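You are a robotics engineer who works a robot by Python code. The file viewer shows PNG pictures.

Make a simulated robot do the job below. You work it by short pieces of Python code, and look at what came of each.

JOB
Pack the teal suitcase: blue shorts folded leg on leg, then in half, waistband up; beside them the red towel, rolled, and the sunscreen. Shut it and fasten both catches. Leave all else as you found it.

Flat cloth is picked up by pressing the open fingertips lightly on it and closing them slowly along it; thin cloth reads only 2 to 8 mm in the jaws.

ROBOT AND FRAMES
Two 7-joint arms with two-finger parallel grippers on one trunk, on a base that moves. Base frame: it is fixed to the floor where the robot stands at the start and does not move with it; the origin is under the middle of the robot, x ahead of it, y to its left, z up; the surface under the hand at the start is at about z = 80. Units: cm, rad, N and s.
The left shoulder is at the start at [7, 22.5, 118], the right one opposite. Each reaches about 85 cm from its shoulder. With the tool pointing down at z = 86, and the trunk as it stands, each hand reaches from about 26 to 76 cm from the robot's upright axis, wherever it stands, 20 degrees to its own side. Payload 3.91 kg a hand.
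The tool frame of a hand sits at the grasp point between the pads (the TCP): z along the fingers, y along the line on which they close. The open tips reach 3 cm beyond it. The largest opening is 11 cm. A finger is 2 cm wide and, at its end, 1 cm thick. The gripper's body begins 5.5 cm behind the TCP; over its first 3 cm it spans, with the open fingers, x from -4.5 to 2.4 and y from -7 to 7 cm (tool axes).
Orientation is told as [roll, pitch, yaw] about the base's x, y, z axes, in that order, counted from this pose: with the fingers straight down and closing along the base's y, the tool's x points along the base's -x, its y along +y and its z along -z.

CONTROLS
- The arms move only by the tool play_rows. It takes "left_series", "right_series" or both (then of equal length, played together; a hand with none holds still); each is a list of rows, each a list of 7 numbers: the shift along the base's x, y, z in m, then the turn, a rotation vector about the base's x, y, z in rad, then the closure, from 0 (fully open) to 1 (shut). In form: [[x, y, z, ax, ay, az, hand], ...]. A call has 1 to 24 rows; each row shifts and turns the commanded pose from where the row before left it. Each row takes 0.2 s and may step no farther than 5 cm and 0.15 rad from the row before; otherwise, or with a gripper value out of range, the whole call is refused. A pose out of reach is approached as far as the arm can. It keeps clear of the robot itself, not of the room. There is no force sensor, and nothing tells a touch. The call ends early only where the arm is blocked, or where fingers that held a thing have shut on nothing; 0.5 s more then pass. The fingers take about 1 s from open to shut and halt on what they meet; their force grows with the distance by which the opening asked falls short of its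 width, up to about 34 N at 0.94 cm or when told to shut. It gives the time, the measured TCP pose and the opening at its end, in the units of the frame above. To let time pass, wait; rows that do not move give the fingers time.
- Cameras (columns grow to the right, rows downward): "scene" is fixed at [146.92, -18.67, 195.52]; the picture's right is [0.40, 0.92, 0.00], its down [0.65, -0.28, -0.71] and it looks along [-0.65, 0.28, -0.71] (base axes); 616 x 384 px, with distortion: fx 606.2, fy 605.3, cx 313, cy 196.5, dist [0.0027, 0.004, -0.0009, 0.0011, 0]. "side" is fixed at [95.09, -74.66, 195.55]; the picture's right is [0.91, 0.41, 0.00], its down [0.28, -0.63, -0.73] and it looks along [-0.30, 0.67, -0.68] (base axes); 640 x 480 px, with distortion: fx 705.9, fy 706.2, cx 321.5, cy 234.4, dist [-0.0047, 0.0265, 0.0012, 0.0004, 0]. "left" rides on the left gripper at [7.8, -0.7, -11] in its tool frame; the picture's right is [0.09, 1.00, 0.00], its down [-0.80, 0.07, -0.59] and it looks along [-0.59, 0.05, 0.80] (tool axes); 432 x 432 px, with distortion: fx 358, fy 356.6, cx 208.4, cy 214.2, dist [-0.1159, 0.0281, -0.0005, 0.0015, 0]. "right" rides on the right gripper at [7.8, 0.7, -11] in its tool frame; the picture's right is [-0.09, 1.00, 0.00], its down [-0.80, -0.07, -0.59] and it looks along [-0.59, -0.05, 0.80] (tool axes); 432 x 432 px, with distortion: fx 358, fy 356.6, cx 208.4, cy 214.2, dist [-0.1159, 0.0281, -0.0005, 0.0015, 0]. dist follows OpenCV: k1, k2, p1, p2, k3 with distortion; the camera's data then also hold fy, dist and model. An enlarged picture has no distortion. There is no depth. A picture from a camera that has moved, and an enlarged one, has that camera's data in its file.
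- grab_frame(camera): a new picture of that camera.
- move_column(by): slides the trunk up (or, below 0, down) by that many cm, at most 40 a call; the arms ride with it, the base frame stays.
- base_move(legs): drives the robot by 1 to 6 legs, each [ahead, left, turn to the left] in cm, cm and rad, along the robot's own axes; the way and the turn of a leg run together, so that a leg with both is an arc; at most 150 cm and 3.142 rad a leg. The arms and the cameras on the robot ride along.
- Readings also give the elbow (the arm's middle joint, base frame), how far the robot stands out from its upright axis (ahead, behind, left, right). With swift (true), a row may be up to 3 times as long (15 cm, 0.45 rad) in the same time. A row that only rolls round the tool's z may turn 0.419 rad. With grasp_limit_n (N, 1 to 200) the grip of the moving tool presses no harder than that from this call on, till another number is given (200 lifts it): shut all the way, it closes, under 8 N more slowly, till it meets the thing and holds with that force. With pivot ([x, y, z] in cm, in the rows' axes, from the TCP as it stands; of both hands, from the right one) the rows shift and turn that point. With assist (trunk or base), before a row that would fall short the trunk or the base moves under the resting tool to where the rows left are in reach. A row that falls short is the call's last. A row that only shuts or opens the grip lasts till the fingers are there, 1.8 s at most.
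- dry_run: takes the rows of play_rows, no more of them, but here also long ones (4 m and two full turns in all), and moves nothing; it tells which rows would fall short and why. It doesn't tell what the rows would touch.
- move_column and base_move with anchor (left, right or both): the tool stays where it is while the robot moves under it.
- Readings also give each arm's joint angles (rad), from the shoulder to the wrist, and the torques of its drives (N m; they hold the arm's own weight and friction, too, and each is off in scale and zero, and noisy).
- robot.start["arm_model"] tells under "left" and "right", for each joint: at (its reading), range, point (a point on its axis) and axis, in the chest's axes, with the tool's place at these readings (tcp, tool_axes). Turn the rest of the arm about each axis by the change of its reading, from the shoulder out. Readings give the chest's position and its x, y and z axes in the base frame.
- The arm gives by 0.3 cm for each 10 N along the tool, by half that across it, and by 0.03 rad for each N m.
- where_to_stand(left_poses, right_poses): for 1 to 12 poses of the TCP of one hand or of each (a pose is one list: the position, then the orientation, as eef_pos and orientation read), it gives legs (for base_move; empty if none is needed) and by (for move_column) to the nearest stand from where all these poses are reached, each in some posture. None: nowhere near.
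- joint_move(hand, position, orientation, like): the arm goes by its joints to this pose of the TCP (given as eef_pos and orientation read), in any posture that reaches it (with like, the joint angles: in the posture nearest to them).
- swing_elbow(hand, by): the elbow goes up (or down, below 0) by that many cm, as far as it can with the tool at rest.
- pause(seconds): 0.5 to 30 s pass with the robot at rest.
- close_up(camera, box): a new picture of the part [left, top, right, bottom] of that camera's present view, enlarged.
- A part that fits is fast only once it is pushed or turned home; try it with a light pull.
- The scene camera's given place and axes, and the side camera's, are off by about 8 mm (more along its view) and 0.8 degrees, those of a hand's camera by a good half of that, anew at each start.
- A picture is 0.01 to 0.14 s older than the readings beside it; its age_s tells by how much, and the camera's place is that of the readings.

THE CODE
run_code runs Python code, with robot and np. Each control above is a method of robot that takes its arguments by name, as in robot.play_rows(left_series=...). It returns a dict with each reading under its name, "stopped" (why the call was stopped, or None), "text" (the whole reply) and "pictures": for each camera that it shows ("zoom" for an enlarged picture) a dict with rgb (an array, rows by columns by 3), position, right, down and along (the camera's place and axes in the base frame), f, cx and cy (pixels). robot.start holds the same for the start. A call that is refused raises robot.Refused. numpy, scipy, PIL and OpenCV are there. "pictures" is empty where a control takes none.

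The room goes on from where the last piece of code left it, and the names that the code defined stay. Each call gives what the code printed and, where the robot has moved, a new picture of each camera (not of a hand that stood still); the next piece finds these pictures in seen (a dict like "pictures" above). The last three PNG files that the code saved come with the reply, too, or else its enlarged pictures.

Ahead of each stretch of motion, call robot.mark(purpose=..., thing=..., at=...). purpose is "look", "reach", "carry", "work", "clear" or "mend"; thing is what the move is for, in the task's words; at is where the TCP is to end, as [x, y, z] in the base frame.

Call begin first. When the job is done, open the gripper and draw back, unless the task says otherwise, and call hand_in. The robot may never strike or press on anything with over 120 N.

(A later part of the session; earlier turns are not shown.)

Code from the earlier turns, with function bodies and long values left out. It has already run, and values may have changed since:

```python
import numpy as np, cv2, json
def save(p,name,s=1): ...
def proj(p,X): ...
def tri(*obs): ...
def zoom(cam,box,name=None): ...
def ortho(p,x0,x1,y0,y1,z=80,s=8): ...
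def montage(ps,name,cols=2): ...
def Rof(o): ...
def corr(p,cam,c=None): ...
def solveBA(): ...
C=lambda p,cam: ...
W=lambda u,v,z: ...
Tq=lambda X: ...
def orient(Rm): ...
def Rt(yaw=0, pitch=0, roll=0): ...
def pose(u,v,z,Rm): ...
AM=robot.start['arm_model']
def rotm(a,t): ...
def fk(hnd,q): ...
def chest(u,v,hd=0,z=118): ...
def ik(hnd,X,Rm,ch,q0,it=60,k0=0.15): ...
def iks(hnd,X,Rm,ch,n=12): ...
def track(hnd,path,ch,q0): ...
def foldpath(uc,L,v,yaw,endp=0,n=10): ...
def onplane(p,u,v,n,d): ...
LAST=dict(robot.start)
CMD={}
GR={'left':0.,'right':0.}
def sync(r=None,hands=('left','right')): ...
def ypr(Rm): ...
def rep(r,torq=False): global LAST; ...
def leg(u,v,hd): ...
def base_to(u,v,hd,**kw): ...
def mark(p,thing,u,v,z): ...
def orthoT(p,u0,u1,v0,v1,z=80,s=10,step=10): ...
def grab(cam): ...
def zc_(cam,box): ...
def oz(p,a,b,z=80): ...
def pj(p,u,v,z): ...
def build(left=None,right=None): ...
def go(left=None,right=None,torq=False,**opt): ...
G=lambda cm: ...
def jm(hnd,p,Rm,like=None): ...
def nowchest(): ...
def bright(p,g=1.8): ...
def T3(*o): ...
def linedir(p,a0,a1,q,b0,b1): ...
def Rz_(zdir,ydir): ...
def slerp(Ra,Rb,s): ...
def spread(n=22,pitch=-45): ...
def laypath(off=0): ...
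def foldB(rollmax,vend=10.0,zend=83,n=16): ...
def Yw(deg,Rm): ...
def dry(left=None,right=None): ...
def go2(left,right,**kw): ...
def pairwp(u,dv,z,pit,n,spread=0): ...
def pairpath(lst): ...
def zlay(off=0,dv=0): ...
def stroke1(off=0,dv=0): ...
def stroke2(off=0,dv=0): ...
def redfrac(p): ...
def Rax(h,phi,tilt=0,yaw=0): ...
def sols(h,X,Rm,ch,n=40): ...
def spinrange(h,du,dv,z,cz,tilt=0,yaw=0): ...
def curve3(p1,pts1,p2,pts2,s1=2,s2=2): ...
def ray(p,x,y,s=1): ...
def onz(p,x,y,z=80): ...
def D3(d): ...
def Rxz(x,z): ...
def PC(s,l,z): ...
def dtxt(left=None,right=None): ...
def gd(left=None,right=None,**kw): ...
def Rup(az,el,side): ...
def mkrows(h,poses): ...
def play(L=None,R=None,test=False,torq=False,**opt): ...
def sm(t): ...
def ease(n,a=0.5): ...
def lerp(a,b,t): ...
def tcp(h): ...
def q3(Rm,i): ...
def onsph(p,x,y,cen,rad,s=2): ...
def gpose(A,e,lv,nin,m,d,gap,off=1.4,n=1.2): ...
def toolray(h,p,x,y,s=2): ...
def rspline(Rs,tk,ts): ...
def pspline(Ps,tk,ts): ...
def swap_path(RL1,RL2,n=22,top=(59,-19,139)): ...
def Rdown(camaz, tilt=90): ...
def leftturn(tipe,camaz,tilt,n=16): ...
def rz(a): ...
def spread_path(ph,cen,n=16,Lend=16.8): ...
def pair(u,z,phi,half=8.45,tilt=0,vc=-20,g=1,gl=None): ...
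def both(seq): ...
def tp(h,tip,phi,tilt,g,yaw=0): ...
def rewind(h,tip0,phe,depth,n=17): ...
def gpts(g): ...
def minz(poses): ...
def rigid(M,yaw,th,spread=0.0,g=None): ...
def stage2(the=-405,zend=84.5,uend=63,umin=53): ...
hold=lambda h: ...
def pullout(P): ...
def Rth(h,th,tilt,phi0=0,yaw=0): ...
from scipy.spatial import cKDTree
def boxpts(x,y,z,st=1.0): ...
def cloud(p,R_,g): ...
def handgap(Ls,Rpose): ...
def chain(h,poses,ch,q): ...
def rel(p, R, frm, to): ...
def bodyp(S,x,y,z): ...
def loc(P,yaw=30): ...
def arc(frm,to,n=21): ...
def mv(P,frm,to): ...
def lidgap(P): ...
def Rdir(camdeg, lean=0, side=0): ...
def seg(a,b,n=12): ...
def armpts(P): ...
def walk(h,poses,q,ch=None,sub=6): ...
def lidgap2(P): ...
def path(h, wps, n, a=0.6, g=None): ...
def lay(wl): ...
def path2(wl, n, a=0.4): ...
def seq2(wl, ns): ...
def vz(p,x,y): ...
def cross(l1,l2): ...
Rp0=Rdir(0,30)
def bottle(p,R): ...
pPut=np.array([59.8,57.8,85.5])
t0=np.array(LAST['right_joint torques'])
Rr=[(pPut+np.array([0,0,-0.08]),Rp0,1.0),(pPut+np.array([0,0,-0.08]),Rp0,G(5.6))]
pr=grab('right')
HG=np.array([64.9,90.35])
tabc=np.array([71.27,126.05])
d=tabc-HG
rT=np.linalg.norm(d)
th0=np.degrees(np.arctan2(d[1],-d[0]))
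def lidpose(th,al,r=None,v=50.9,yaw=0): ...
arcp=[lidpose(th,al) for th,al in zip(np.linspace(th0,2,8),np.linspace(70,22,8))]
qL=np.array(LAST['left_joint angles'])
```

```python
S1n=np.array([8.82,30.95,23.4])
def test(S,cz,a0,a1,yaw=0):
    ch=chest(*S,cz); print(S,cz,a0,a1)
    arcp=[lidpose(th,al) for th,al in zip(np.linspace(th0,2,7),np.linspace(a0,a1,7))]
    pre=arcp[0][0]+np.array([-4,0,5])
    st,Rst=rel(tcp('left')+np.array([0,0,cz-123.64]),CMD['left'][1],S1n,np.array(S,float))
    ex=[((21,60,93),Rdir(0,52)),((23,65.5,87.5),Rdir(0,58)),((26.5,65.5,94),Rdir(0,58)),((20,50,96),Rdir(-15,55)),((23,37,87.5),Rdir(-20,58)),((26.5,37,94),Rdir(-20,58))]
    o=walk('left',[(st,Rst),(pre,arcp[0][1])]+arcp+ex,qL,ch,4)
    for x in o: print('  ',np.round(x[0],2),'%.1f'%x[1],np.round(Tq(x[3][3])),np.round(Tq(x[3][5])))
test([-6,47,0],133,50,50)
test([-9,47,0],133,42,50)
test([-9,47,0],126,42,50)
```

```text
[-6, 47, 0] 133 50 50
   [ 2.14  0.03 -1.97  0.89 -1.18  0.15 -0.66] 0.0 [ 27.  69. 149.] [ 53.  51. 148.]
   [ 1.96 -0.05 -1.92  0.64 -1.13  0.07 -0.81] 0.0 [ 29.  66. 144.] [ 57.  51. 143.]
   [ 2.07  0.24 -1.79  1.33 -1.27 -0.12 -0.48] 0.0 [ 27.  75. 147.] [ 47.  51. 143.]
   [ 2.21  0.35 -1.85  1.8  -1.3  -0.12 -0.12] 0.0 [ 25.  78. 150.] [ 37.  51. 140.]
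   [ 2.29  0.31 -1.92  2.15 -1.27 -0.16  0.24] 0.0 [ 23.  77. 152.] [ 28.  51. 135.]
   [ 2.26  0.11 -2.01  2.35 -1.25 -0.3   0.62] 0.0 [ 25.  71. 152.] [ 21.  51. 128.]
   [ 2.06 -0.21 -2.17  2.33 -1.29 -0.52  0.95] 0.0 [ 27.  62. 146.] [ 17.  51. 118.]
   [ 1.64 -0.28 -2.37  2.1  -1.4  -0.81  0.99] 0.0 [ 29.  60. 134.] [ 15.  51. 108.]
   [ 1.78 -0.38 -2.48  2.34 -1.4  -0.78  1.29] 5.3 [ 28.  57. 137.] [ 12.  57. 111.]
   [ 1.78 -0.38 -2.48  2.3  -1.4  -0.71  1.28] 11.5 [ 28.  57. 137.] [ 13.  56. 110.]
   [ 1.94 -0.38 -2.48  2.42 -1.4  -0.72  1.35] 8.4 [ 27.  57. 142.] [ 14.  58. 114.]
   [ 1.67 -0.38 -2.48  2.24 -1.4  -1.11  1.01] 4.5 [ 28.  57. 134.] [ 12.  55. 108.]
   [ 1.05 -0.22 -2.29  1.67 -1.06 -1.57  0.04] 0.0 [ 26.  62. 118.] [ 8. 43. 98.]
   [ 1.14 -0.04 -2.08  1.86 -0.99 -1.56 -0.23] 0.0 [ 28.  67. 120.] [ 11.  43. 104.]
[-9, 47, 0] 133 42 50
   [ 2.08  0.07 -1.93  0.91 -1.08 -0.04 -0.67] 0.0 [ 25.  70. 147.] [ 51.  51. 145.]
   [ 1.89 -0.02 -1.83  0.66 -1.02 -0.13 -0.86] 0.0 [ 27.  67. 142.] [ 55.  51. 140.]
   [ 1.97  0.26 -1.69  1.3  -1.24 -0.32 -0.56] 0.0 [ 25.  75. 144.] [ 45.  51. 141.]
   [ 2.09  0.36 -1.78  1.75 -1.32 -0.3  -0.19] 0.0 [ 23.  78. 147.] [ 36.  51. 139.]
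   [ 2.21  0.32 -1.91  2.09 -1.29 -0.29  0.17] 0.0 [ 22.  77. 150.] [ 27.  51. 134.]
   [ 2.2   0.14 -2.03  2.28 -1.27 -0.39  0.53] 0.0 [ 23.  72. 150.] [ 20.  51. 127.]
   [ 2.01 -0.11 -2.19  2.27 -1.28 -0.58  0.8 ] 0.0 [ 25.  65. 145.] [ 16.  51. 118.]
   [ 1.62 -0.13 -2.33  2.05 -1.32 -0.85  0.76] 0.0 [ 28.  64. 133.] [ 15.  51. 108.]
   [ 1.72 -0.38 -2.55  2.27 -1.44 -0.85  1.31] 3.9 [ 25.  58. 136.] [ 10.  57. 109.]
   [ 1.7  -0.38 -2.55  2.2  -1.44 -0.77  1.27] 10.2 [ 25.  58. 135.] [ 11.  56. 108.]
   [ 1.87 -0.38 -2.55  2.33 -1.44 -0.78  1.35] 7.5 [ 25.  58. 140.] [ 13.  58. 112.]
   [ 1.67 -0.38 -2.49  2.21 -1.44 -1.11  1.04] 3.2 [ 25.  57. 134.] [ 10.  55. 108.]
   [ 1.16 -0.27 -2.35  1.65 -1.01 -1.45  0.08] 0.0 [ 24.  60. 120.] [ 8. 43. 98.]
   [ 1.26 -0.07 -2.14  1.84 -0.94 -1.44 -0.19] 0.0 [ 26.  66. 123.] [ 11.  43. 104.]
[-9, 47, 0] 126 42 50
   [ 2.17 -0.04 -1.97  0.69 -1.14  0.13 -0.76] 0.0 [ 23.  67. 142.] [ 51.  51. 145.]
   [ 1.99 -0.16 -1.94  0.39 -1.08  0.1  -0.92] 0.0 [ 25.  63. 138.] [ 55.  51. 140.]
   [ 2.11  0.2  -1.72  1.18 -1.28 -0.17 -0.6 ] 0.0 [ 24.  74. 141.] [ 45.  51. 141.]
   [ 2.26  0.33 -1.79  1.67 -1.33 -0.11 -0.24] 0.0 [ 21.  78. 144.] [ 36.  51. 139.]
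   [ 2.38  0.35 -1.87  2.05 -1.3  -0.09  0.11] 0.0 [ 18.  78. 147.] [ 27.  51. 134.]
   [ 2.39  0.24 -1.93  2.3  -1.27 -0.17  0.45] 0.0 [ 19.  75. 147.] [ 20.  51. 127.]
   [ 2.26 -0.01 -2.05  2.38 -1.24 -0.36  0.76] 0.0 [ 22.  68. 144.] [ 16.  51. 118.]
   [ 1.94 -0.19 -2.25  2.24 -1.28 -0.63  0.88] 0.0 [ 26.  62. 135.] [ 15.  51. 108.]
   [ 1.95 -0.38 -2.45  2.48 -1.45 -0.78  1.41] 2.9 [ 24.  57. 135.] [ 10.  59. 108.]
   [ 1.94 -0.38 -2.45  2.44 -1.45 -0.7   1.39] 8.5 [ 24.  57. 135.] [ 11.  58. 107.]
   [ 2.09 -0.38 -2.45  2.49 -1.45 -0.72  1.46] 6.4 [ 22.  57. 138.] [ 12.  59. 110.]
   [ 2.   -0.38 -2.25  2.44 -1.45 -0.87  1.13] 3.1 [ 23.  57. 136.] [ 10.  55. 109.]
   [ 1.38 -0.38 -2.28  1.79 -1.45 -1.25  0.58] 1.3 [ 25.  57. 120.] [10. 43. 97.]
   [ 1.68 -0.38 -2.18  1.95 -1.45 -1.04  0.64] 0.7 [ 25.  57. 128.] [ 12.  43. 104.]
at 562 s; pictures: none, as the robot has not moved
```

```python
def test2(S,cz,a0,a1,seed):
    ch=chest(*S,cz); print(S,cz,a0,a1)
    arcp=[lidpose(th,al) for th,al in zip(np.linspace(th0,2,7),np.linspace(a0,a1,7))]
    pre=arcp[0][0]+np.array([-4,0,5])
    q,e,a,P=ik('left',W(*pre),arcp[0][1],ch,seed,100,0.03); print('  pre',np.round(q,2),round(e,2),np.round(Tq(P[3])))
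    ex=[((21,60,93),Rdir(0,52)),((23,65.5,87.5),Rdir(0,58)),((26.5,65.5,94),Rdir(0,58)),((20,50,96),Rdir(-15,55)),((23,37,87.5),Rdir(-20,58)),((26.5,37,94),Rdir(-20,58))]
    o=walk('left',[(pre,arcp[0][1])]+arcp+ex,q,ch,4)
    for x in o: print('  ',np.round(x[0],2),'%.1f'%x[1],np.round(Tq(x[3][3])),np.round(Tq(x[3][5])))
test2([-8,47,0],133,42,50,[1.2,0.0,-0.6,0.9,-0.5,-1.2,-0.8])
test2([-8,47,0],133,42,50,[1.5,0.2,-1.1,0.9,-0.9,-0.8,-0.8])
test2([-8,42,0],133,42,50,[1.4,0.2,-0.9,0.9,-0.7,-1.0,-0.8])
```

```text
[-8, 47, 0] 133 42 50
  pre [ 1.43 -0.01 -0.49  0.93 -1.21 -1.3  -1.52] 0.0 [ 29.  68. 131.]
   [ 1.43  0.02 -0.68  0.81 -0.94 -1.1  -1.67] 0.0 [ 29.  69. 130.] [ 55.  51. 140.]
   [ 1.05 -0.17 -0.18  1.35 -1.23 -1.7  -1.71] 0.0 [ 26.  64. 120.] [ 45.  51. 141.]
   [ 0.68 -0.22 -0.26  1.87 -0.8  -1.91 -2.12] 0.0 [ 19.  63. 112.] [ 36.  51. 139.]
   [ 0.42 -0.05 -0.48  2.19 -0.56 -1.95 -2.16] 0.0 [ 13.  67. 106.] [ 27.  51. 134.]
   [ 0.25  0.23 -0.69  2.36 -0.53 -1.87 -1.92] 0.0 [  8.  75. 105.] [ 20.  51. 127.]
   [ 0.31  0.53 -1.    2.34 -0.62 -1.71 -1.45] 0.0 [  8.  83. 108.] [ 16.  51. 118.]
   [ 0.72  0.6  -1.56  2.13 -0.72 -1.53 -0.86] 0.0 [ 16.  85. 114.] [ 15.  51. 108.]
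   [ 1.14  0.56 -2.27  2.28 -0.93 -1.77 -0.07] 0.0 [ 22.  84. 121.] [  6.  60. 105.]
   [ 1.13  0.42 -2.5   2.02 -1.24 -1.83  0.51] 0.0 [ 24.  81. 120.] [ 7. 65. 98.]
   [ 1.36  0.52 -2.45  2.22 -1.24 -1.72  0.41] 0.0 [ 25.  84. 126.] [ 10.  65. 104.]
   [ 1.05  0.38 -2.09  2.26 -1.04 -1.79 -0.24] 0.0 [ 23.  79. 118.] [  5.  54. 107.]
   [ 1.14 -0.22 -2.33  1.68 -0.89 -1.5  -0.07] 0.0 [ 25.  62. 120.] [ 8. 43. 98.]
   [ 1.22 -0.05 -2.13  1.85 -0.9  -1.49 -0.25] 0.0 [ 27.  67. 122.] [ 11.  43. 104.]
[-8, 47, 0] 133 42 50
  pre [ 1.75  0.12 -1.17  0.87 -1.31 -0.67 -1.04] 0.0 [ 28.  71. 139.]
   [ 1.69  0.06 -1.24  0.71 -1.11 -0.63 -1.2 ] 0.0 [ 29.  70. 137.] [ 55.  51. 140.]
   [ 1.87  0.28 -1.53  1.32 -1.33 -0.44 -0.6 ] 0.0 [ 27.  76. 142.] [ 45.  51. 141.]
   [ 2.08  0.37 -1.74  1.78 -1.36 -0.31 -0.17] 0.0 [ 24.  79. 147.] [ 36.  51. 139.]
   [ 2.23  0.32 -1.91  2.12 -1.3  -0.28  0.21] 0.0 [ 22.  77. 150.] [ 27.  51. 134.]
   [ 2.23  0.12 -2.03  2.31 -1.27 -0.37  0.58] 0.0 [ 23.  71. 151.] [ 20.  51. 127.]
   [ 2.03 -0.15 -2.19  2.29 -1.29 -0.57  0.87] 0.0 [ 26.  63. 145.] [ 16.  51. 118.]
   [ 1.63 -0.18 -2.35  2.07 -1.34 -0.84  0.84] 0.0 [ 28.  63. 134.] [ 15.  51. 108.]
   [ 1.69 -0.3  -2.53  2.28 -1.43 -0.9   1.24] 4.1 [ 27.  60. 135.] [ 11.  58. 109.]
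   [ 1.66 -0.3  -2.53  2.18 -1.43 -0.82  1.19] 10.0 [ 27.  60. 134.] [ 13.  56. 108.]
   [ 1.85 -0.3  -2.53  2.33 -1.43 -0.82  1.27] 7.3 [ 27.  60. 139.] [ 14.  59. 112.]
   [ 1.66 -0.38 -2.48  2.22 -1.43 -1.11  1.04] 3.6 [ 26.  57. 134.] [ 10.  55. 108.]
   [ 1.12 -0.26 -2.33  1.65 -1.08 -1.49  0.12] 0.0 [ 24.  61. 119.] [ 8. 43. 98.]
   [ 1.22 -0.06 -2.12  1.84 -0.98 -1.48 -0.18] 0.0 [ 27.  66. 122.] [ 11.  43. 104.]
[-8, 42, 0] 133 42 50
  pre [ 1.63  0.22 -0.95  0.97 -1.36 -0.81 -1.16] 0.0 [ 29.  70. 136.]
   [ 1.59  0.19 -1.05  0.84 -1.13 -0.75 -1.32] 0.0 [ 29.  69. 135.] [ 55.  51. 140.]
   [ 1.78  0.43 -1.39  1.4  -1.37 -0.52 -0.7 ] 0.0 [ 26.  75. 139.] [ 45.  51. 141.]
   [ 2.05  0.54 -1.72  1.87 -1.35 -0.34 -0.26] 0.0 [ 23.  78. 145.] [ 36.  51. 139.]
   [ 2.2   0.52 -1.9   2.22 -1.32 -0.33  0.1 ] 0.0 [ 21.  78. 148.] [ 27.  51. 134.]
   [ 2.19  0.34 -2.06  2.42 -1.29 -0.47  0.47] 0.0 [ 23.  73. 149.] [ 20.  51. 127.]
   [ 2.    0.03 -2.26  2.4  -1.3  -0.7   0.8 ] 0.0 [ 27.  64. 144.] [ 16.  51. 118.]
   [ 1.62 -0.   -2.4   2.17 -1.31 -0.98  0.75] 0.0 [ 29.  63. 133.] [ 15.  51. 108.]
   [ 1.17  0.64 -2.34  2.29 -1.26 -1.79  0.29] 0.0 [ 22.  81. 122.] [  6.  60. 105.]
   [ 1.11  0.51 -2.54  2.   -1.45 -1.92  0.74] 0.4 [ 22.  78. 120.] [ 7. 65. 98.]
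   [ 1.37  0.58 -2.54  2.22 -1.45 -1.79  0.66] 0.5 [ 24.  80. 126.] [ 10.  65. 104.]
   [ 1.16  0.44 -2.24  2.33 -1.14 -1.8  -0.02] 0.0 [ 24.  76. 121.] [  5.  54. 107.]
   [ 1.18 -0.16 -2.4   1.79 -1.   -1.54  0.11] 0.0 [ 26.  59. 120.] [ 8. 43. 98.]
   [ 1.3   0.02 -2.22  1.97 -0.99 -1.5  -0.07] 0.0 [ 28.  64. 124.] [ 11.  43. 104.]
at 562 s; pictures: none, as the robot has not moved
```

```python
lo,hi=AM['left']['lo'],AM['left']['hi']
def score(S,cz,a0,a1,show=False,ac=45,yl=0):
    ch=chest(*S,cz)
    arcp=[lidpose(th,al) for th,al in zip(np.linspace(th0,2,7),np.linspace(a0,a1,7))]
    pre=arcp[0][0]+np.array([-6,0,3.5])
    st,Rst=rel(tcp('left')+np.array([0,0,cz-123.64]),CMD['left'][1],S1n,np.array(S,float))
    ex=[((21,58,95),Rdir(yl,90-ac)),((23.5,65.5,88),Rdir(yl,90-ac)),((26.5,65.5,94.5),Rdir(yl,90-ac)),((20,50,96),Rdir(-10,90-ac)),((23.5,37,88),Rdir(-15,90-ac)),((26.5,37,94.5),Rdir(-15,90-ac))]
    o=walk('left',[(st,Rst),(pre,arcp[0][1])]+arcp+ex,qL,ch,3)
    m=[np.minimum(x[0]-lo,hi-x[0]).min() for x in o]; e=[x[1] for x in o]
    if show:
        for x in o: print('  ',np.round(x[0],2),'%.1f'%x[1],np.round(Tq(x[3][3])),np.round(Tq(x[3][5])))
    return round(max(e[:8]),1),round(min(m[:8]),2),round(max(e[8:]),1),round(min(m[8:]),2)
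for u0 in (-13,-16):
    for v0 in (34,40):
        for cz in (126,134,141):
            print(u0,v0,cz,score([u0,v0,0],cz,25,58))
```

```text
-13 34 126 (np.float64(0.0), np.float64(0.05), np.float64(4.5), np.float64(0.02))
-13 34 134 (np.float64(0.0), np.float64(0.16), np.float64(0.0), np.float64(0.14))
-13 34 141 (np.float64(0.0), np.float64(0.24), np.float64(0.0), np.float64(0.37))
-13 40 126 (np.float64(0.0), np.float64(0.11), np.float64(3.9), np.float64(0.02))
-13 40 134 (np.float64(0.0), np.float64(0.12), np.float64(5.6), np.float64(0.02))
-13 40 141 (np.float64(0.0), np.float64(0.15), np.float64(0.0), np.float64(0.31))
-16 34 126 (np.float64(0.0), np.float64(0.13), np.float64(2.6), np.float64(0.02))
-16 34 134 (np.float64(0.0), np.float64(0.21), np.float64(0.0), np.float64(0.18))
-16 34 141 (np.float64(0.0), np.float64(0.34), np.float64(0.0), np.float64(0.4))
-16 40 126 (np.float64(0.0), np.float64(0.12), np.float64(9.2), np.float64(0.02))
-16 40 134 (np.float64(0.0), np.float64(0.14), np.float64(0.0), np.float64(0.23))
-16 40 141 (np.float64(0.0), np.float64(0.22), np.float64(0.0), np.float64(0.25))
at 562 s; pictures: none, as the robot has not moved
```

```python
for S,cz in (([-14,35,0],141),([-12,37,6],142),([-13,34,10],142)):
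    print(S,cz,score(S,cz,25,58))
print(score([-14,35,0],141,25,58,show=True))
qR=np.array(LAST['right_joint angles'])
for S,cz in (([-14,35,0],141),):
    ch=chest(*S,cz)
    st,Rst=rel(tcp('right')+np.array([0,0,cz-123.64]),CMD['right'][1],S1n,np.array(S,float)); print(np.round(st,1))
    o=walk('right',[(st,Rst),((30,16,104),Rdir(20,35)),((36,42,101),Rdir(25,30)),((38,50,96.5),Rdir(25,30)),((38,50,96.5),Rdir(35,40)),((23.5,36,88),Rdir(5,45)),((26.5,36,94.5),Rdir(5,45))],qR,ch,4)
    for x in o: print('  ',np.round(x[0],2),'%.1f'%x[1],np.round(Tq(x[3][3])),np.round(Tq(x[3][5])))
sc=grab('scene'); sd=grab('side')
print('behind: rack feet',[np.round(oz(sc,x,y,0)) for x,y in [(47,187),(178,170),(277,178)]],'shelf legs',[np.round(oz(sd,x,y,0)) for x,y in [(73,306),(311,124)]])
save(sd,'a.png',2)
```

```text
[-14, 35, 0] 141 (np.float64(0.0), np.float64(0.29), np.float64(0.0), np.float64(0.33))
[-12, 37, 6] 142 (np.float64(0.0), np.float64(0.26), np.float64(0.0), np.float64(0.18))
[-13, 34, 10] 142 (np.float64(0.0), np.float64(0.39), np.float64(0.0), np.float64(0.38))
   [ 1.84  0.54 -1.94  1.36 -0.57 -0.53 -0.9 ] 0.0 [ 19.  72. 148.] [ 46.  51. 139.]
   [ 1.65  0.4  -1.82  0.99 -0.46 -0.44 -1.11] 0.0 [ 21.  67. 143.] [ 52.  51. 135.]
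   [ 1.65  0.66 -1.65  1.5  -0.74 -0.65 -0.99] 0.0 [ 18.  74. 143.] [ 42.  51. 137.]
   [ 1.59  0.81 -1.55  1.85 -1.02 -0.75 -0.76] 0.0 [ 15.  78. 142.] [ 34.  51. 136.]
   [ 1.53  0.89 -1.57  2.1  -1.17 -0.81 -0.53] 0.0 [ 14.  80. 140.] [ 26.  51. 133.]
   [ 1.4   0.92 -1.66  2.23 -1.14 -0.93 -0.46] 0.0 [ 12.  80. 137.] [ 20.  51. 127.]
   [ 1.18  0.96 -1.77  2.18 -0.77 -1.04 -0.75] 0.0 [ 10.  81. 133.] [ 17.  51. 119.]
   [ 1.    0.89 -1.87  1.96 -0.37 -0.98 -1.06] 0.0 [ 10.  80. 129.] [ 17.  51. 110.]
   [ 0.85  1.1  -2.23  2.1   0.87 -0.87 -1.98] 0.0 [  4.  84. 130.] [  8.  58. 108.]
   [ 0.62  1.15 -1.95  1.79  0.62 -0.6  -1.79] 0.0 [  1.  84. 129.] [ 10.  65. 101.]
   [ 0.61  1.31 -1.74  1.98  0.41 -0.65 -1.79] 0.0 [ -2.  86. 133.] [ 13.  65. 108.]
   [ 0.44  1.   -1.78  2.13  0.85 -0.84 -2.34] 0.0 [  0.  82. 125.] [  7.  52. 109.]
   [ 0.45  0.53 -1.74  1.66  0.69 -0.87 -2.24] 0.0 [  4.  71. 117.] [ 11.  40. 101.]
   [ 0.55  0.6  -1.68  1.85  0.56 -1.01 -2.2 ] 0.0 [  6.  73. 119.] [ 14.  40. 108.]
(np.float64(0.0), np.float64(0.29), np.float64(0.0), np.float64(0.33))
[ 40.2  40.9 113.4]
   [ 1.67  1.1  -2.33  2.18 -0.36 -0.6  -1.24] 0.0 [  8. -13. 141.] [ 20.  12. 120.]
   [ 1.3   0.21 -1.8   1.53 -0.87 -0.63 -0.87] 0.0 [ 22.   8. 133.] [ 27.  38. 117.]
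   [ 1.12 -0.07 -1.72  1.11 -0.77 -0.64 -1.1 ] 0.0 [ 20.  17. 128.] [ 29.  46. 113.]
   [ 1.09  0.08 -1.78  1.27 -0.43 -0.65 -1.4 ] 0.0 [ 19.  12. 127.] [ 28.  43. 111.]
   [ 0.92  0.27 -2.22  1.62  0.29 -1.26 -1.29] 0.0 [ 16.   6. 122.] [ 10.  35. 101.]
   [ 0.93  0.4  -2.01  1.79  0.2  -1.3  -1.42] 0.0 [ 15.   3. 124.] [ 13.  35. 108.]
behind: rack feet [array([-79., -78.,   0.]), array([-79., -16.,   0.]), array([-65.,  30.,   0.])] shelf legs [array([-63.,  29.,   0.]), array([-63., 172.,   0.])]
at 562 s; pictures: a.png
```

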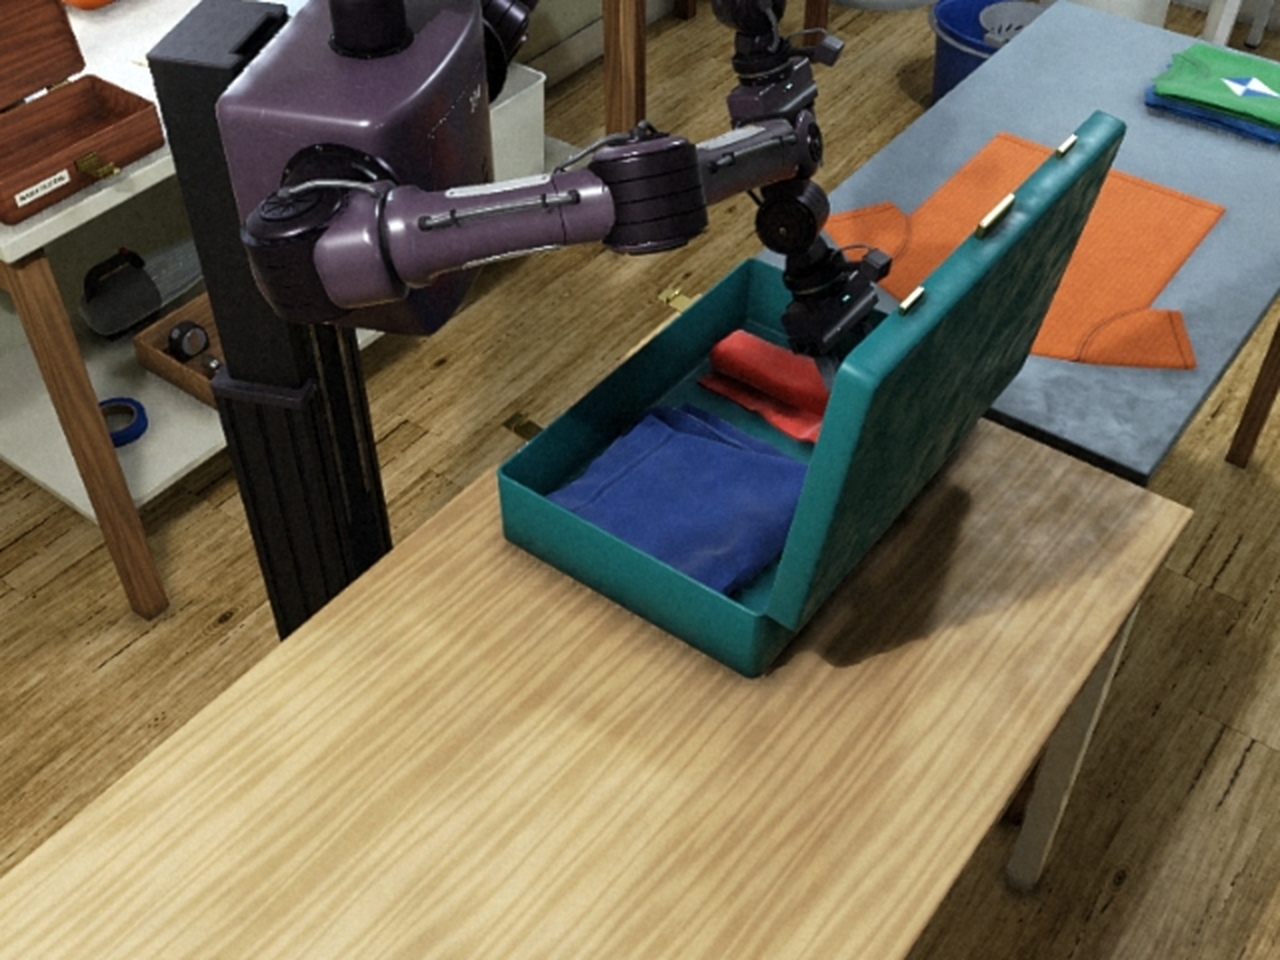

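```python
S2=np.array([-13,34,10.])
p0,R0=lidpose(th0,25)
mark('reach','teal suitcase lid',*p0)
print('right at raised trunk',lidgap(cloud(tcp('right')+np.array([0,0,18]),CMD['right'][1],GR['right'])))
r=robot.move_column(by=18); sync(r); rep(r); print(r['stopped'])
```

```text
right at raised trunk 9.659008755131525
L uvz [ 36.9   73.28 125.87] ypr [-179.7  -20.2    0.3] gap 8.49 err [0. 0. 0.] q [ 2.52  1.33 -2.24  2.26 -1.33  0.15 -1.05] elb [  1.  83. 148.]
R uvz [ 56.32  57.92 113.97] ypr [-179.7  -29.8   -0.2] gap 5.55 err [0. 0. 0.] q [ 1.79 -0.21 -1.99  1.26 -1.35 -0.16  0.31] elb [ 47.  31. 147.]
t 565.3 base [ 8.83 30.95] 23.4 chest z 141.63
None
at 565 s; pictures: scene, right, left, side
```

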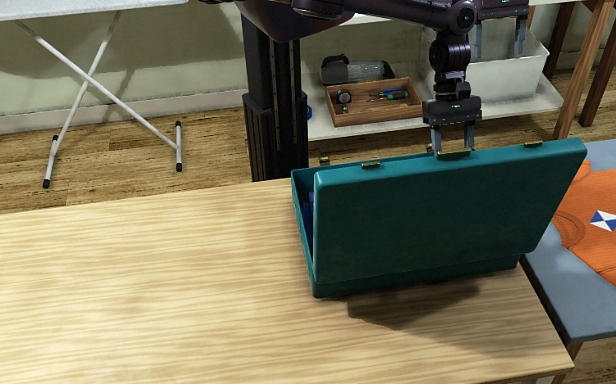

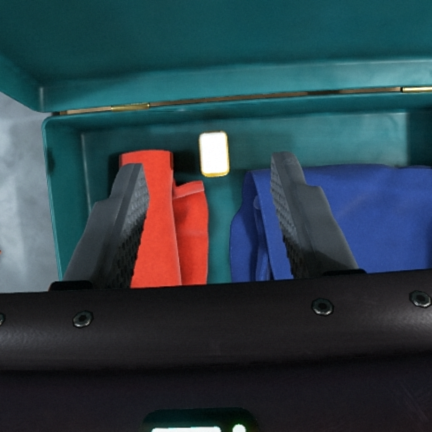

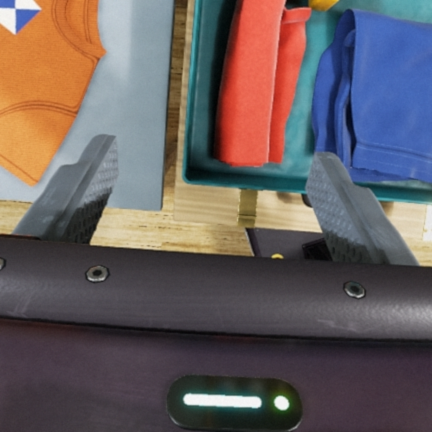

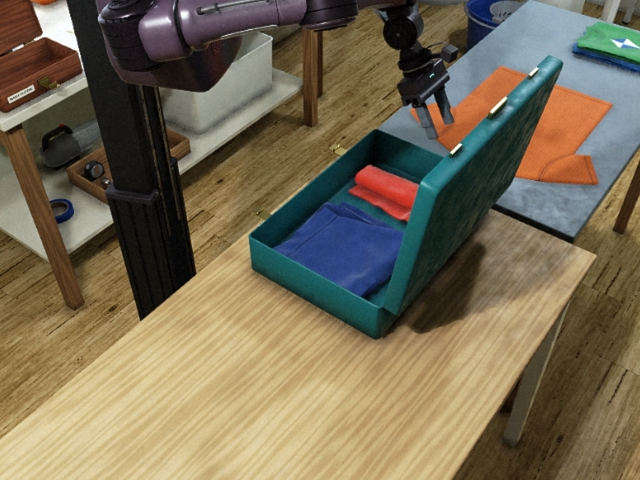

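```python
assert tcp('right')[2]>110 and tcp('left')[2]>120
r=base_to(*S2); print(r['stopped'])
```

```text
L uvz [ 24.27  68.75 126.02] ypr [165.9 -19.9  -4.7] gap 8.49 err [0. 0. 0.] q [ 2.52  1.32 -2.24  2.26 -1.32  0.15 -1.05] elb [ -9.  86. 148.]
R uvz [ 39.54  49.29 114.1 ] ypr [164.9 -29.1  -7.8] gap 5.55 err [0. 0. 0.] q [ 1.79 -0.2  -1.99  1.27 -1.35 -0.16  0.31] elb [ 25.  25. 147.]
t 567.5 base [-12.79  33.52] 9.9 chest z 141.64
None
at 568 s; pictures: scene, right, left, side
```

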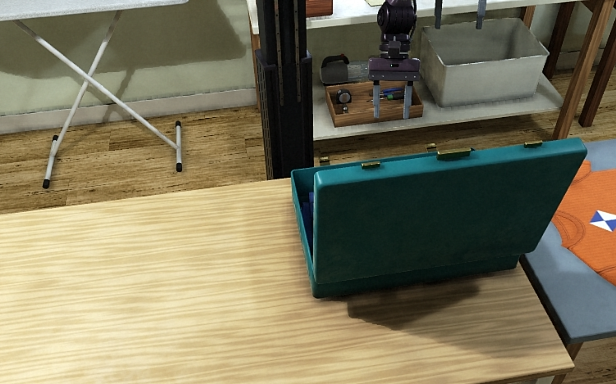

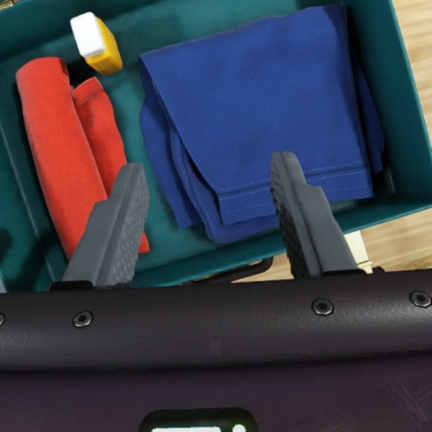

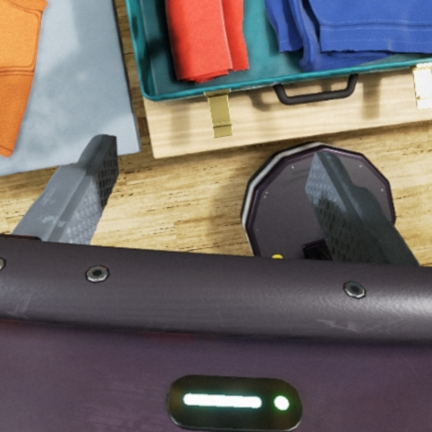

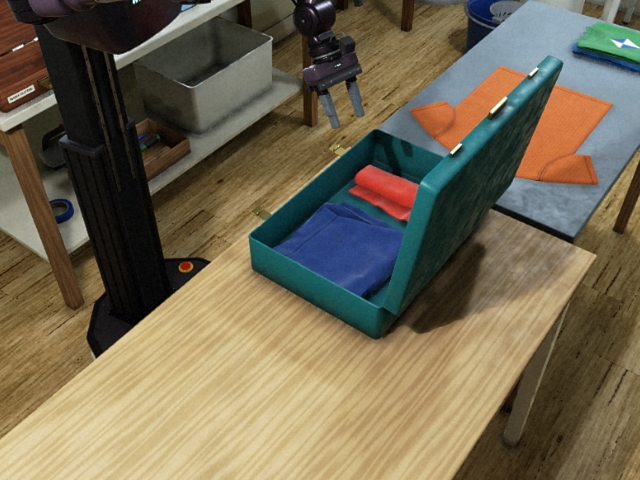

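```python
pr=grab('right'); save(bright(pr,1.2),'a.png',2)
pl=zc_('left',[175,60,275,160]); save(pl,'b.png',2)
psd=zc_('side',[315,130,369,170]); save(bright(psd,1.2),'c.png',2)
```

```text
at 568 s; pictures: a.png, b.png, c.png
```

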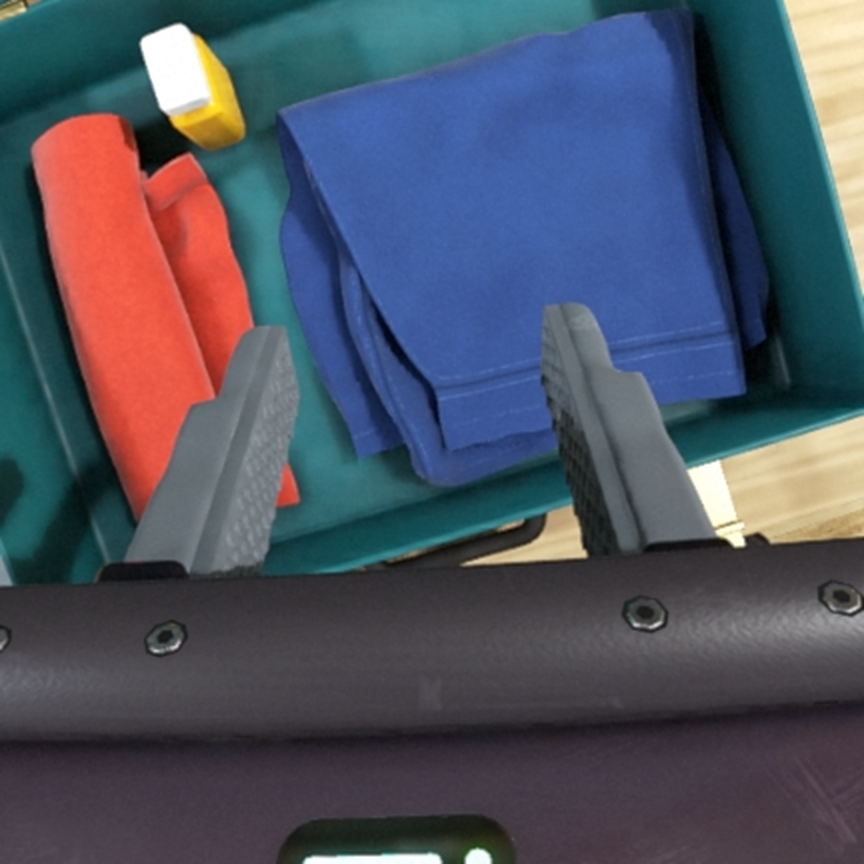

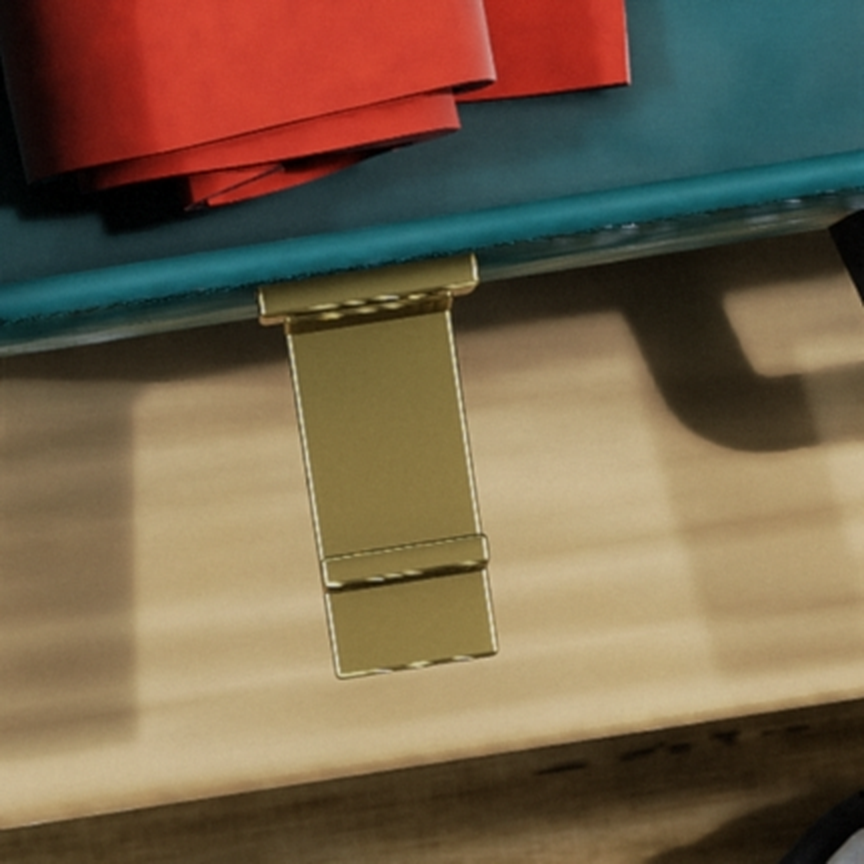

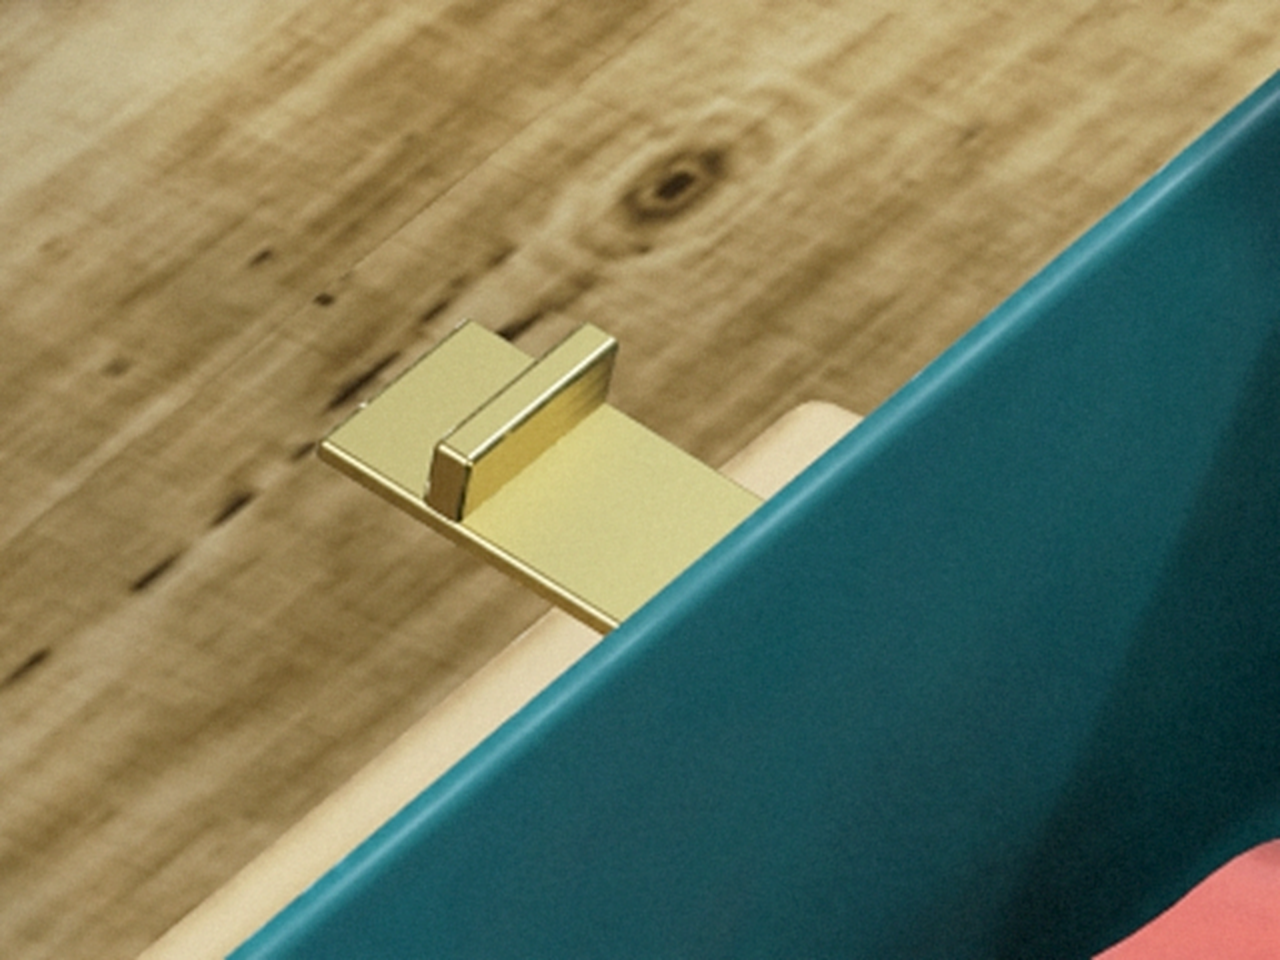

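```python
print('tip +v',T3((pl,340,676,2),(psd,467,321,2)),'tip -v',T3((pl,497,654,2),(psd,322,444,2)))
print('hook top inner +v',T3((pl,322,560,2),(psd,616,340,2)),'-v',T3((pl,486,536,2),(psd,470,460,2)))
print('hook top outer +v',T3((pl,326,588,2),(psd,588,324,2)),'-v',T3((pl,488,565,2),(psd,440,445,2)))
for nm,(x,y) in [('plate root +v',(287,335)),('plate root -v',(450,312)),('block front +v',(260,322)),('block front -v',(478,290)),('block back',(260,290)),('rim outer',(150,303)),('rim outer2',(700,215))]:
    print(nm,[np.round(oz(pl,x/2,y/2,z),2) for z in (87,88,89,90.1)])
pl2=zc_('left',[372,45,432,125]); save(pl2,'a.png',2)
ps2=zc_('side',[240,195,294,235]); save(bright(ps2,1.4),'b.png',2)
pl3=zc_('left',[260,50,380,130]); save(bright(pl3,1.4),'c.png',2)
```

```text
tip +v (array([24.12, 67.65, 87.87]), [0.25, 0.25]) tip -v (array([24.09, 65.  , 87.81]), [0.27, 0.27])
hook top inner +v (array([26.05, 67.69, 88.43]), [0.25, 0.25]) -v (array([26.04, 64.98, 88.47]), [0.27, 0.27])
hook top outer +v (array([25.63, 67.71, 88.45]), [0.28, 0.28]) -v (array([25.6 , 65.02, 88.45]), [0.29, 0.29])
plate root +v [array([29.46, 67.56, 87.  ]), array([29.42, 67.58, 88.  ]), array([29.39, 67.61, 89.  ]), array([29.35, 67.63, 90.1 ])]
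plate root -v [array([29.41, 64.83, 87.  ]), array([29.38, 64.91, 88.  ]), array([29.34, 64.99, 89.  ]), array([29.3 , 65.07, 90.1 ])]
block front +v [array([29.73, 67.97, 87.  ]), array([29.69, 67.99, 88.  ]), array([29.64, 68.  , 89.  ]), array([29.6 , 68.02, 90.1 ])]
block front -v [array([29.68, 64.33, 87.  ]), array([29.64, 64.41, 88.  ]), array([29.6, 64.5, 89. ]), array([29.56, 64.59, 90.1 ])]
block back [array([30.22, 67.89, 87.  ]), array([30.17, 67.91, 88.  ]), array([30.12, 67.93, 89.  ]), array([30.07, 67.95, 90.1 ])]
rim outer [array([30.29, 69.72, 87.  ]), array([30.24, 69.7 , 88.  ]), array([30.19, 69.69, 89.  ]), array([30.13, 69.67, 90.1 ])]
rim outer2 [array([30.29, 60.55, 87.  ]), array([30.24, 60.71, 88.  ]), array([30.19, 60.87, 89.  ]), array([30.13, 61.05, 90.1 ])]
at 568 s; pictures: a.png, b.png, c.png
```

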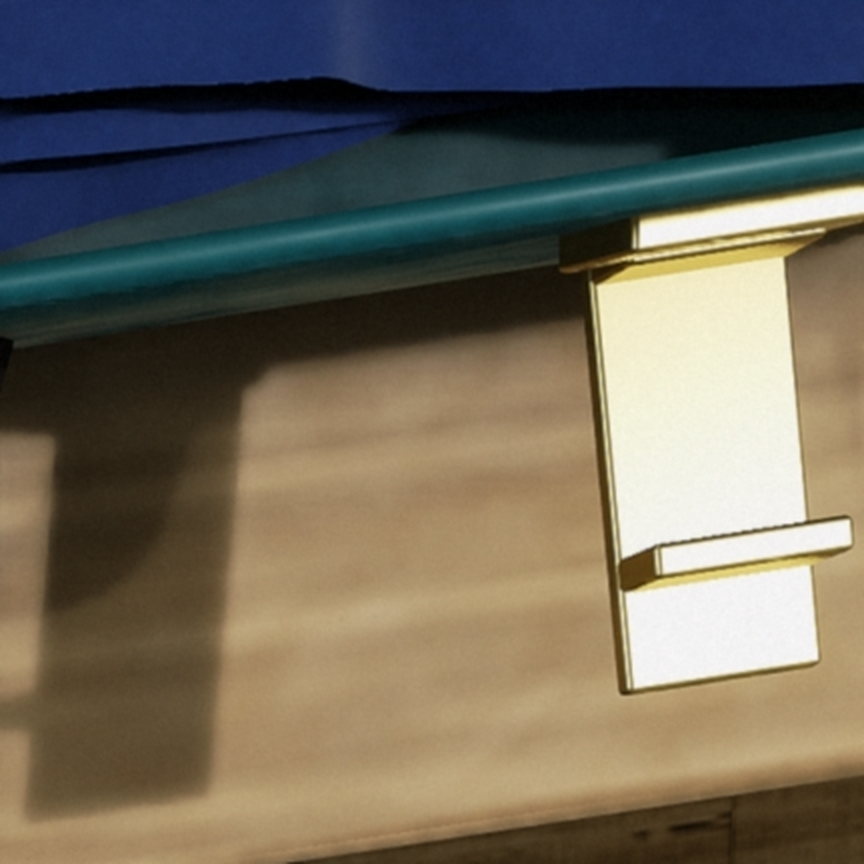

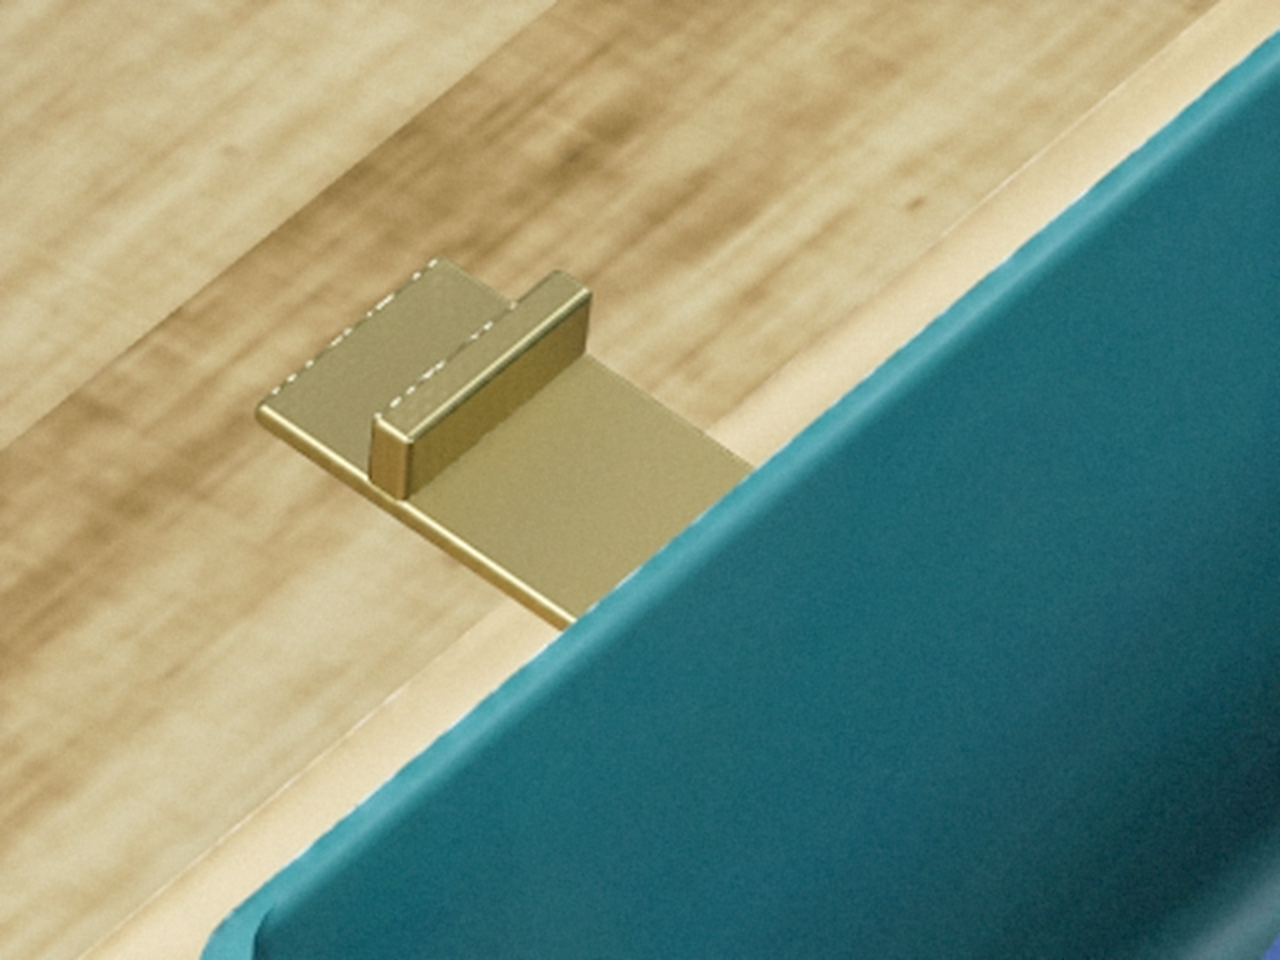

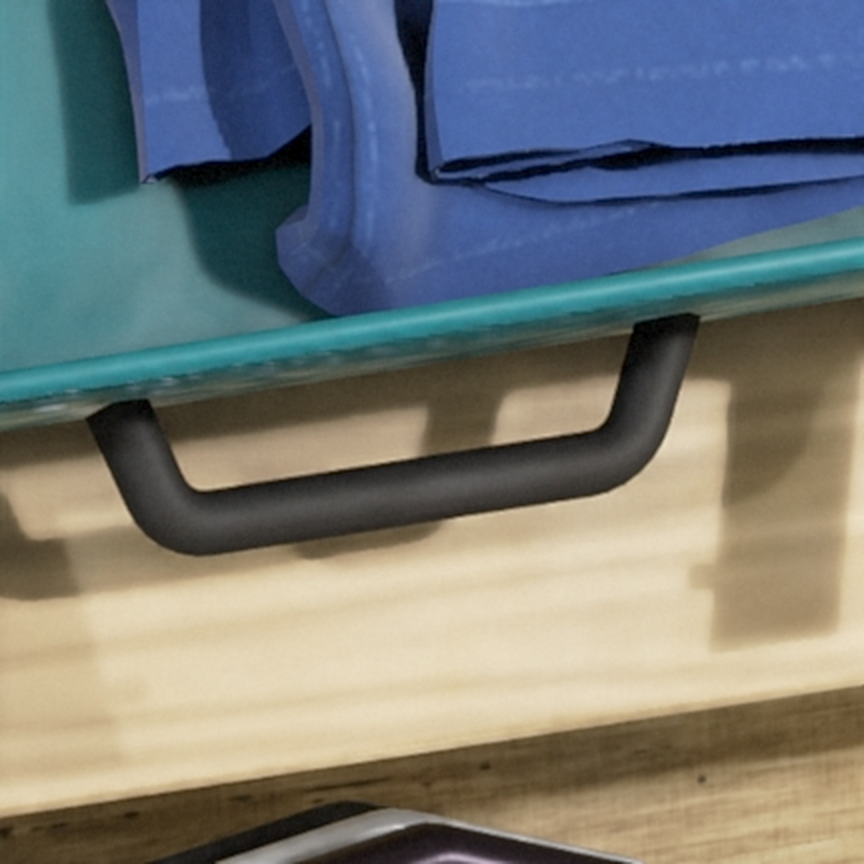

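```python
print('right catch tip +v',T3((pl2,625,690,2),(ps2,436,259,2)),'-v',T3((pl2,818,661,2),(ps2,262,408,2)))
print('hook inner +v',T3((pl2,658,546,2),(ps2,590,293,2)),'-v',T3((pl2,849,517,2),(ps2,411,442,2)))
pTab,RT0=lidpose(th0,25); print(pTab)
pPre=pTab+np.array([-7,0,2.5])
n=20
Rr=path('right',[((35,31,109),Rdir(5,33)),((34,14,104),Rdir(22,35))],14,0.6,g=G(1.4)); Rr+=[Rr[-1]]*6
Lr=[(Tq(CMD['left'][0]),CMD['left'][1],GR['left'])]*2+path('left',[((42,60,129),Rdir(-7,45)),(pPre,RT0)],18,0.6,g=G(8.5))
qL=np.array(LAST['left_joint angles']); qR=np.array(LAST['right_joint angles'])
oL=walk('left',[(tcp('left'),CMD['left'][1])]+[(a[0],a[1]) for a in Lr[1::2]],qL,None,2); oR=walk('right',[(tcp('right'),CMD['right'][1])]+[(a[0],a[1]) for a in Rr[1::2]],qR,None,2)
for a,b,l_,r_ in zip(oL,oR,Lr[1::2],Rr[1::2]):
    A=np.vstack([armpts(a[3]),seg(Tq(a[3][6]),l_[0],5)]);Bp=np.vstack([armpts(b[3]),seg(Tq(b[3][6]),r_[0],5)])
    print(np.round(a[0],2),np.round(b[0],2),'axis gap %.1f'%cKDTree(A).query(Bp)[0].min(),'lid %.1f'%lidgap(cloud(*l_)))
play(Lr,Rr,test=True)
```

```text
right catch tip +v (array([23.96, 37.77, 87.67]), [0.15, 0.15]) -v (array([23.98, 35.07, 87.69]), [0.19, 0.19])
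hook inner +v (array([25.92, 37.75, 88.28]), [0.19, 0.19]) -v (array([25.91, 35.08, 88.27]), [0.19, 0.19])
[ 68.96  50.9  127.13]
[ 2.31  1.33 -2.03  2.24 -1.36  0.12 -1.06] [ 1.8  -0.09 -2.02  1.46 -1.3  -0.22  0.33] axis gap 21.7 lid 41.2
[ 2.19  1.28 -1.91  2.21 -1.32  0.07 -1.01] [ 1.82  0.08 -2.06  1.72 -1.24 -0.33  0.32] axis gap 25.5 lid 39.6
[ 2.1   1.2  -1.84  2.16 -1.24 -0.01 -0.96] [ 1.81  0.31 -2.11  1.95 -1.16 -0.5   0.2 ] axis gap 31.1 lid 36.0
[ 2.01  1.1  -1.78  2.09 -1.15 -0.12 -0.92] [ 1.74  0.64 -2.15  2.11 -1.   -0.69 -0.16] axis gap 37.6 lid 31.5
[ 1.91  0.98 -1.74  1.99 -1.04 -0.26 -0.9 ] [ 1.61  1.04 -2.14  2.2  -0.7  -0.76 -0.76] axis gap 43.7 lid 26.5
[ 1.82  0.84 -1.7   1.85 -0.94 -0.38 -0.92] [ 1.44  1.32 -2.05  2.2  -0.46 -0.66 -1.24] axis gap 45.0 lid 21.2
[ 1.74  0.7  -1.66  1.69 -0.84 -0.48 -0.97] [ 1.28  1.44 -1.93  2.17 -0.37 -0.55 -1.46] axis gap 45.0 lid 16.1
[ 1.67  0.57 -1.64  1.52 -0.73 -0.55 -1.06] [ 1.17  1.45 -1.82  2.17 -0.38 -0.55 -1.47] axis gap 45.0 lid 11.6
[ 1.62  0.45 -1.62  1.36 -0.62 -0.59 -1.14] [ 1.09  1.45 -1.74  2.17 -0.38 -0.55 -1.47] axis gap 45.0 lid 8.1
[ 1.58  0.38 -1.6   1.24 -0.54 -0.61 -1.21] [ 1.03  1.45 -1.67  2.17 -0.39 -0.55 -1.48] axis gap 45.0 lid 6.0
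left 20 rows; max step 3.0 cm 0.066 rad
right 20 rows; max step 3.4 cm 0.058 rad
every row is in reach
at 568 s; pictures: scene, side
```

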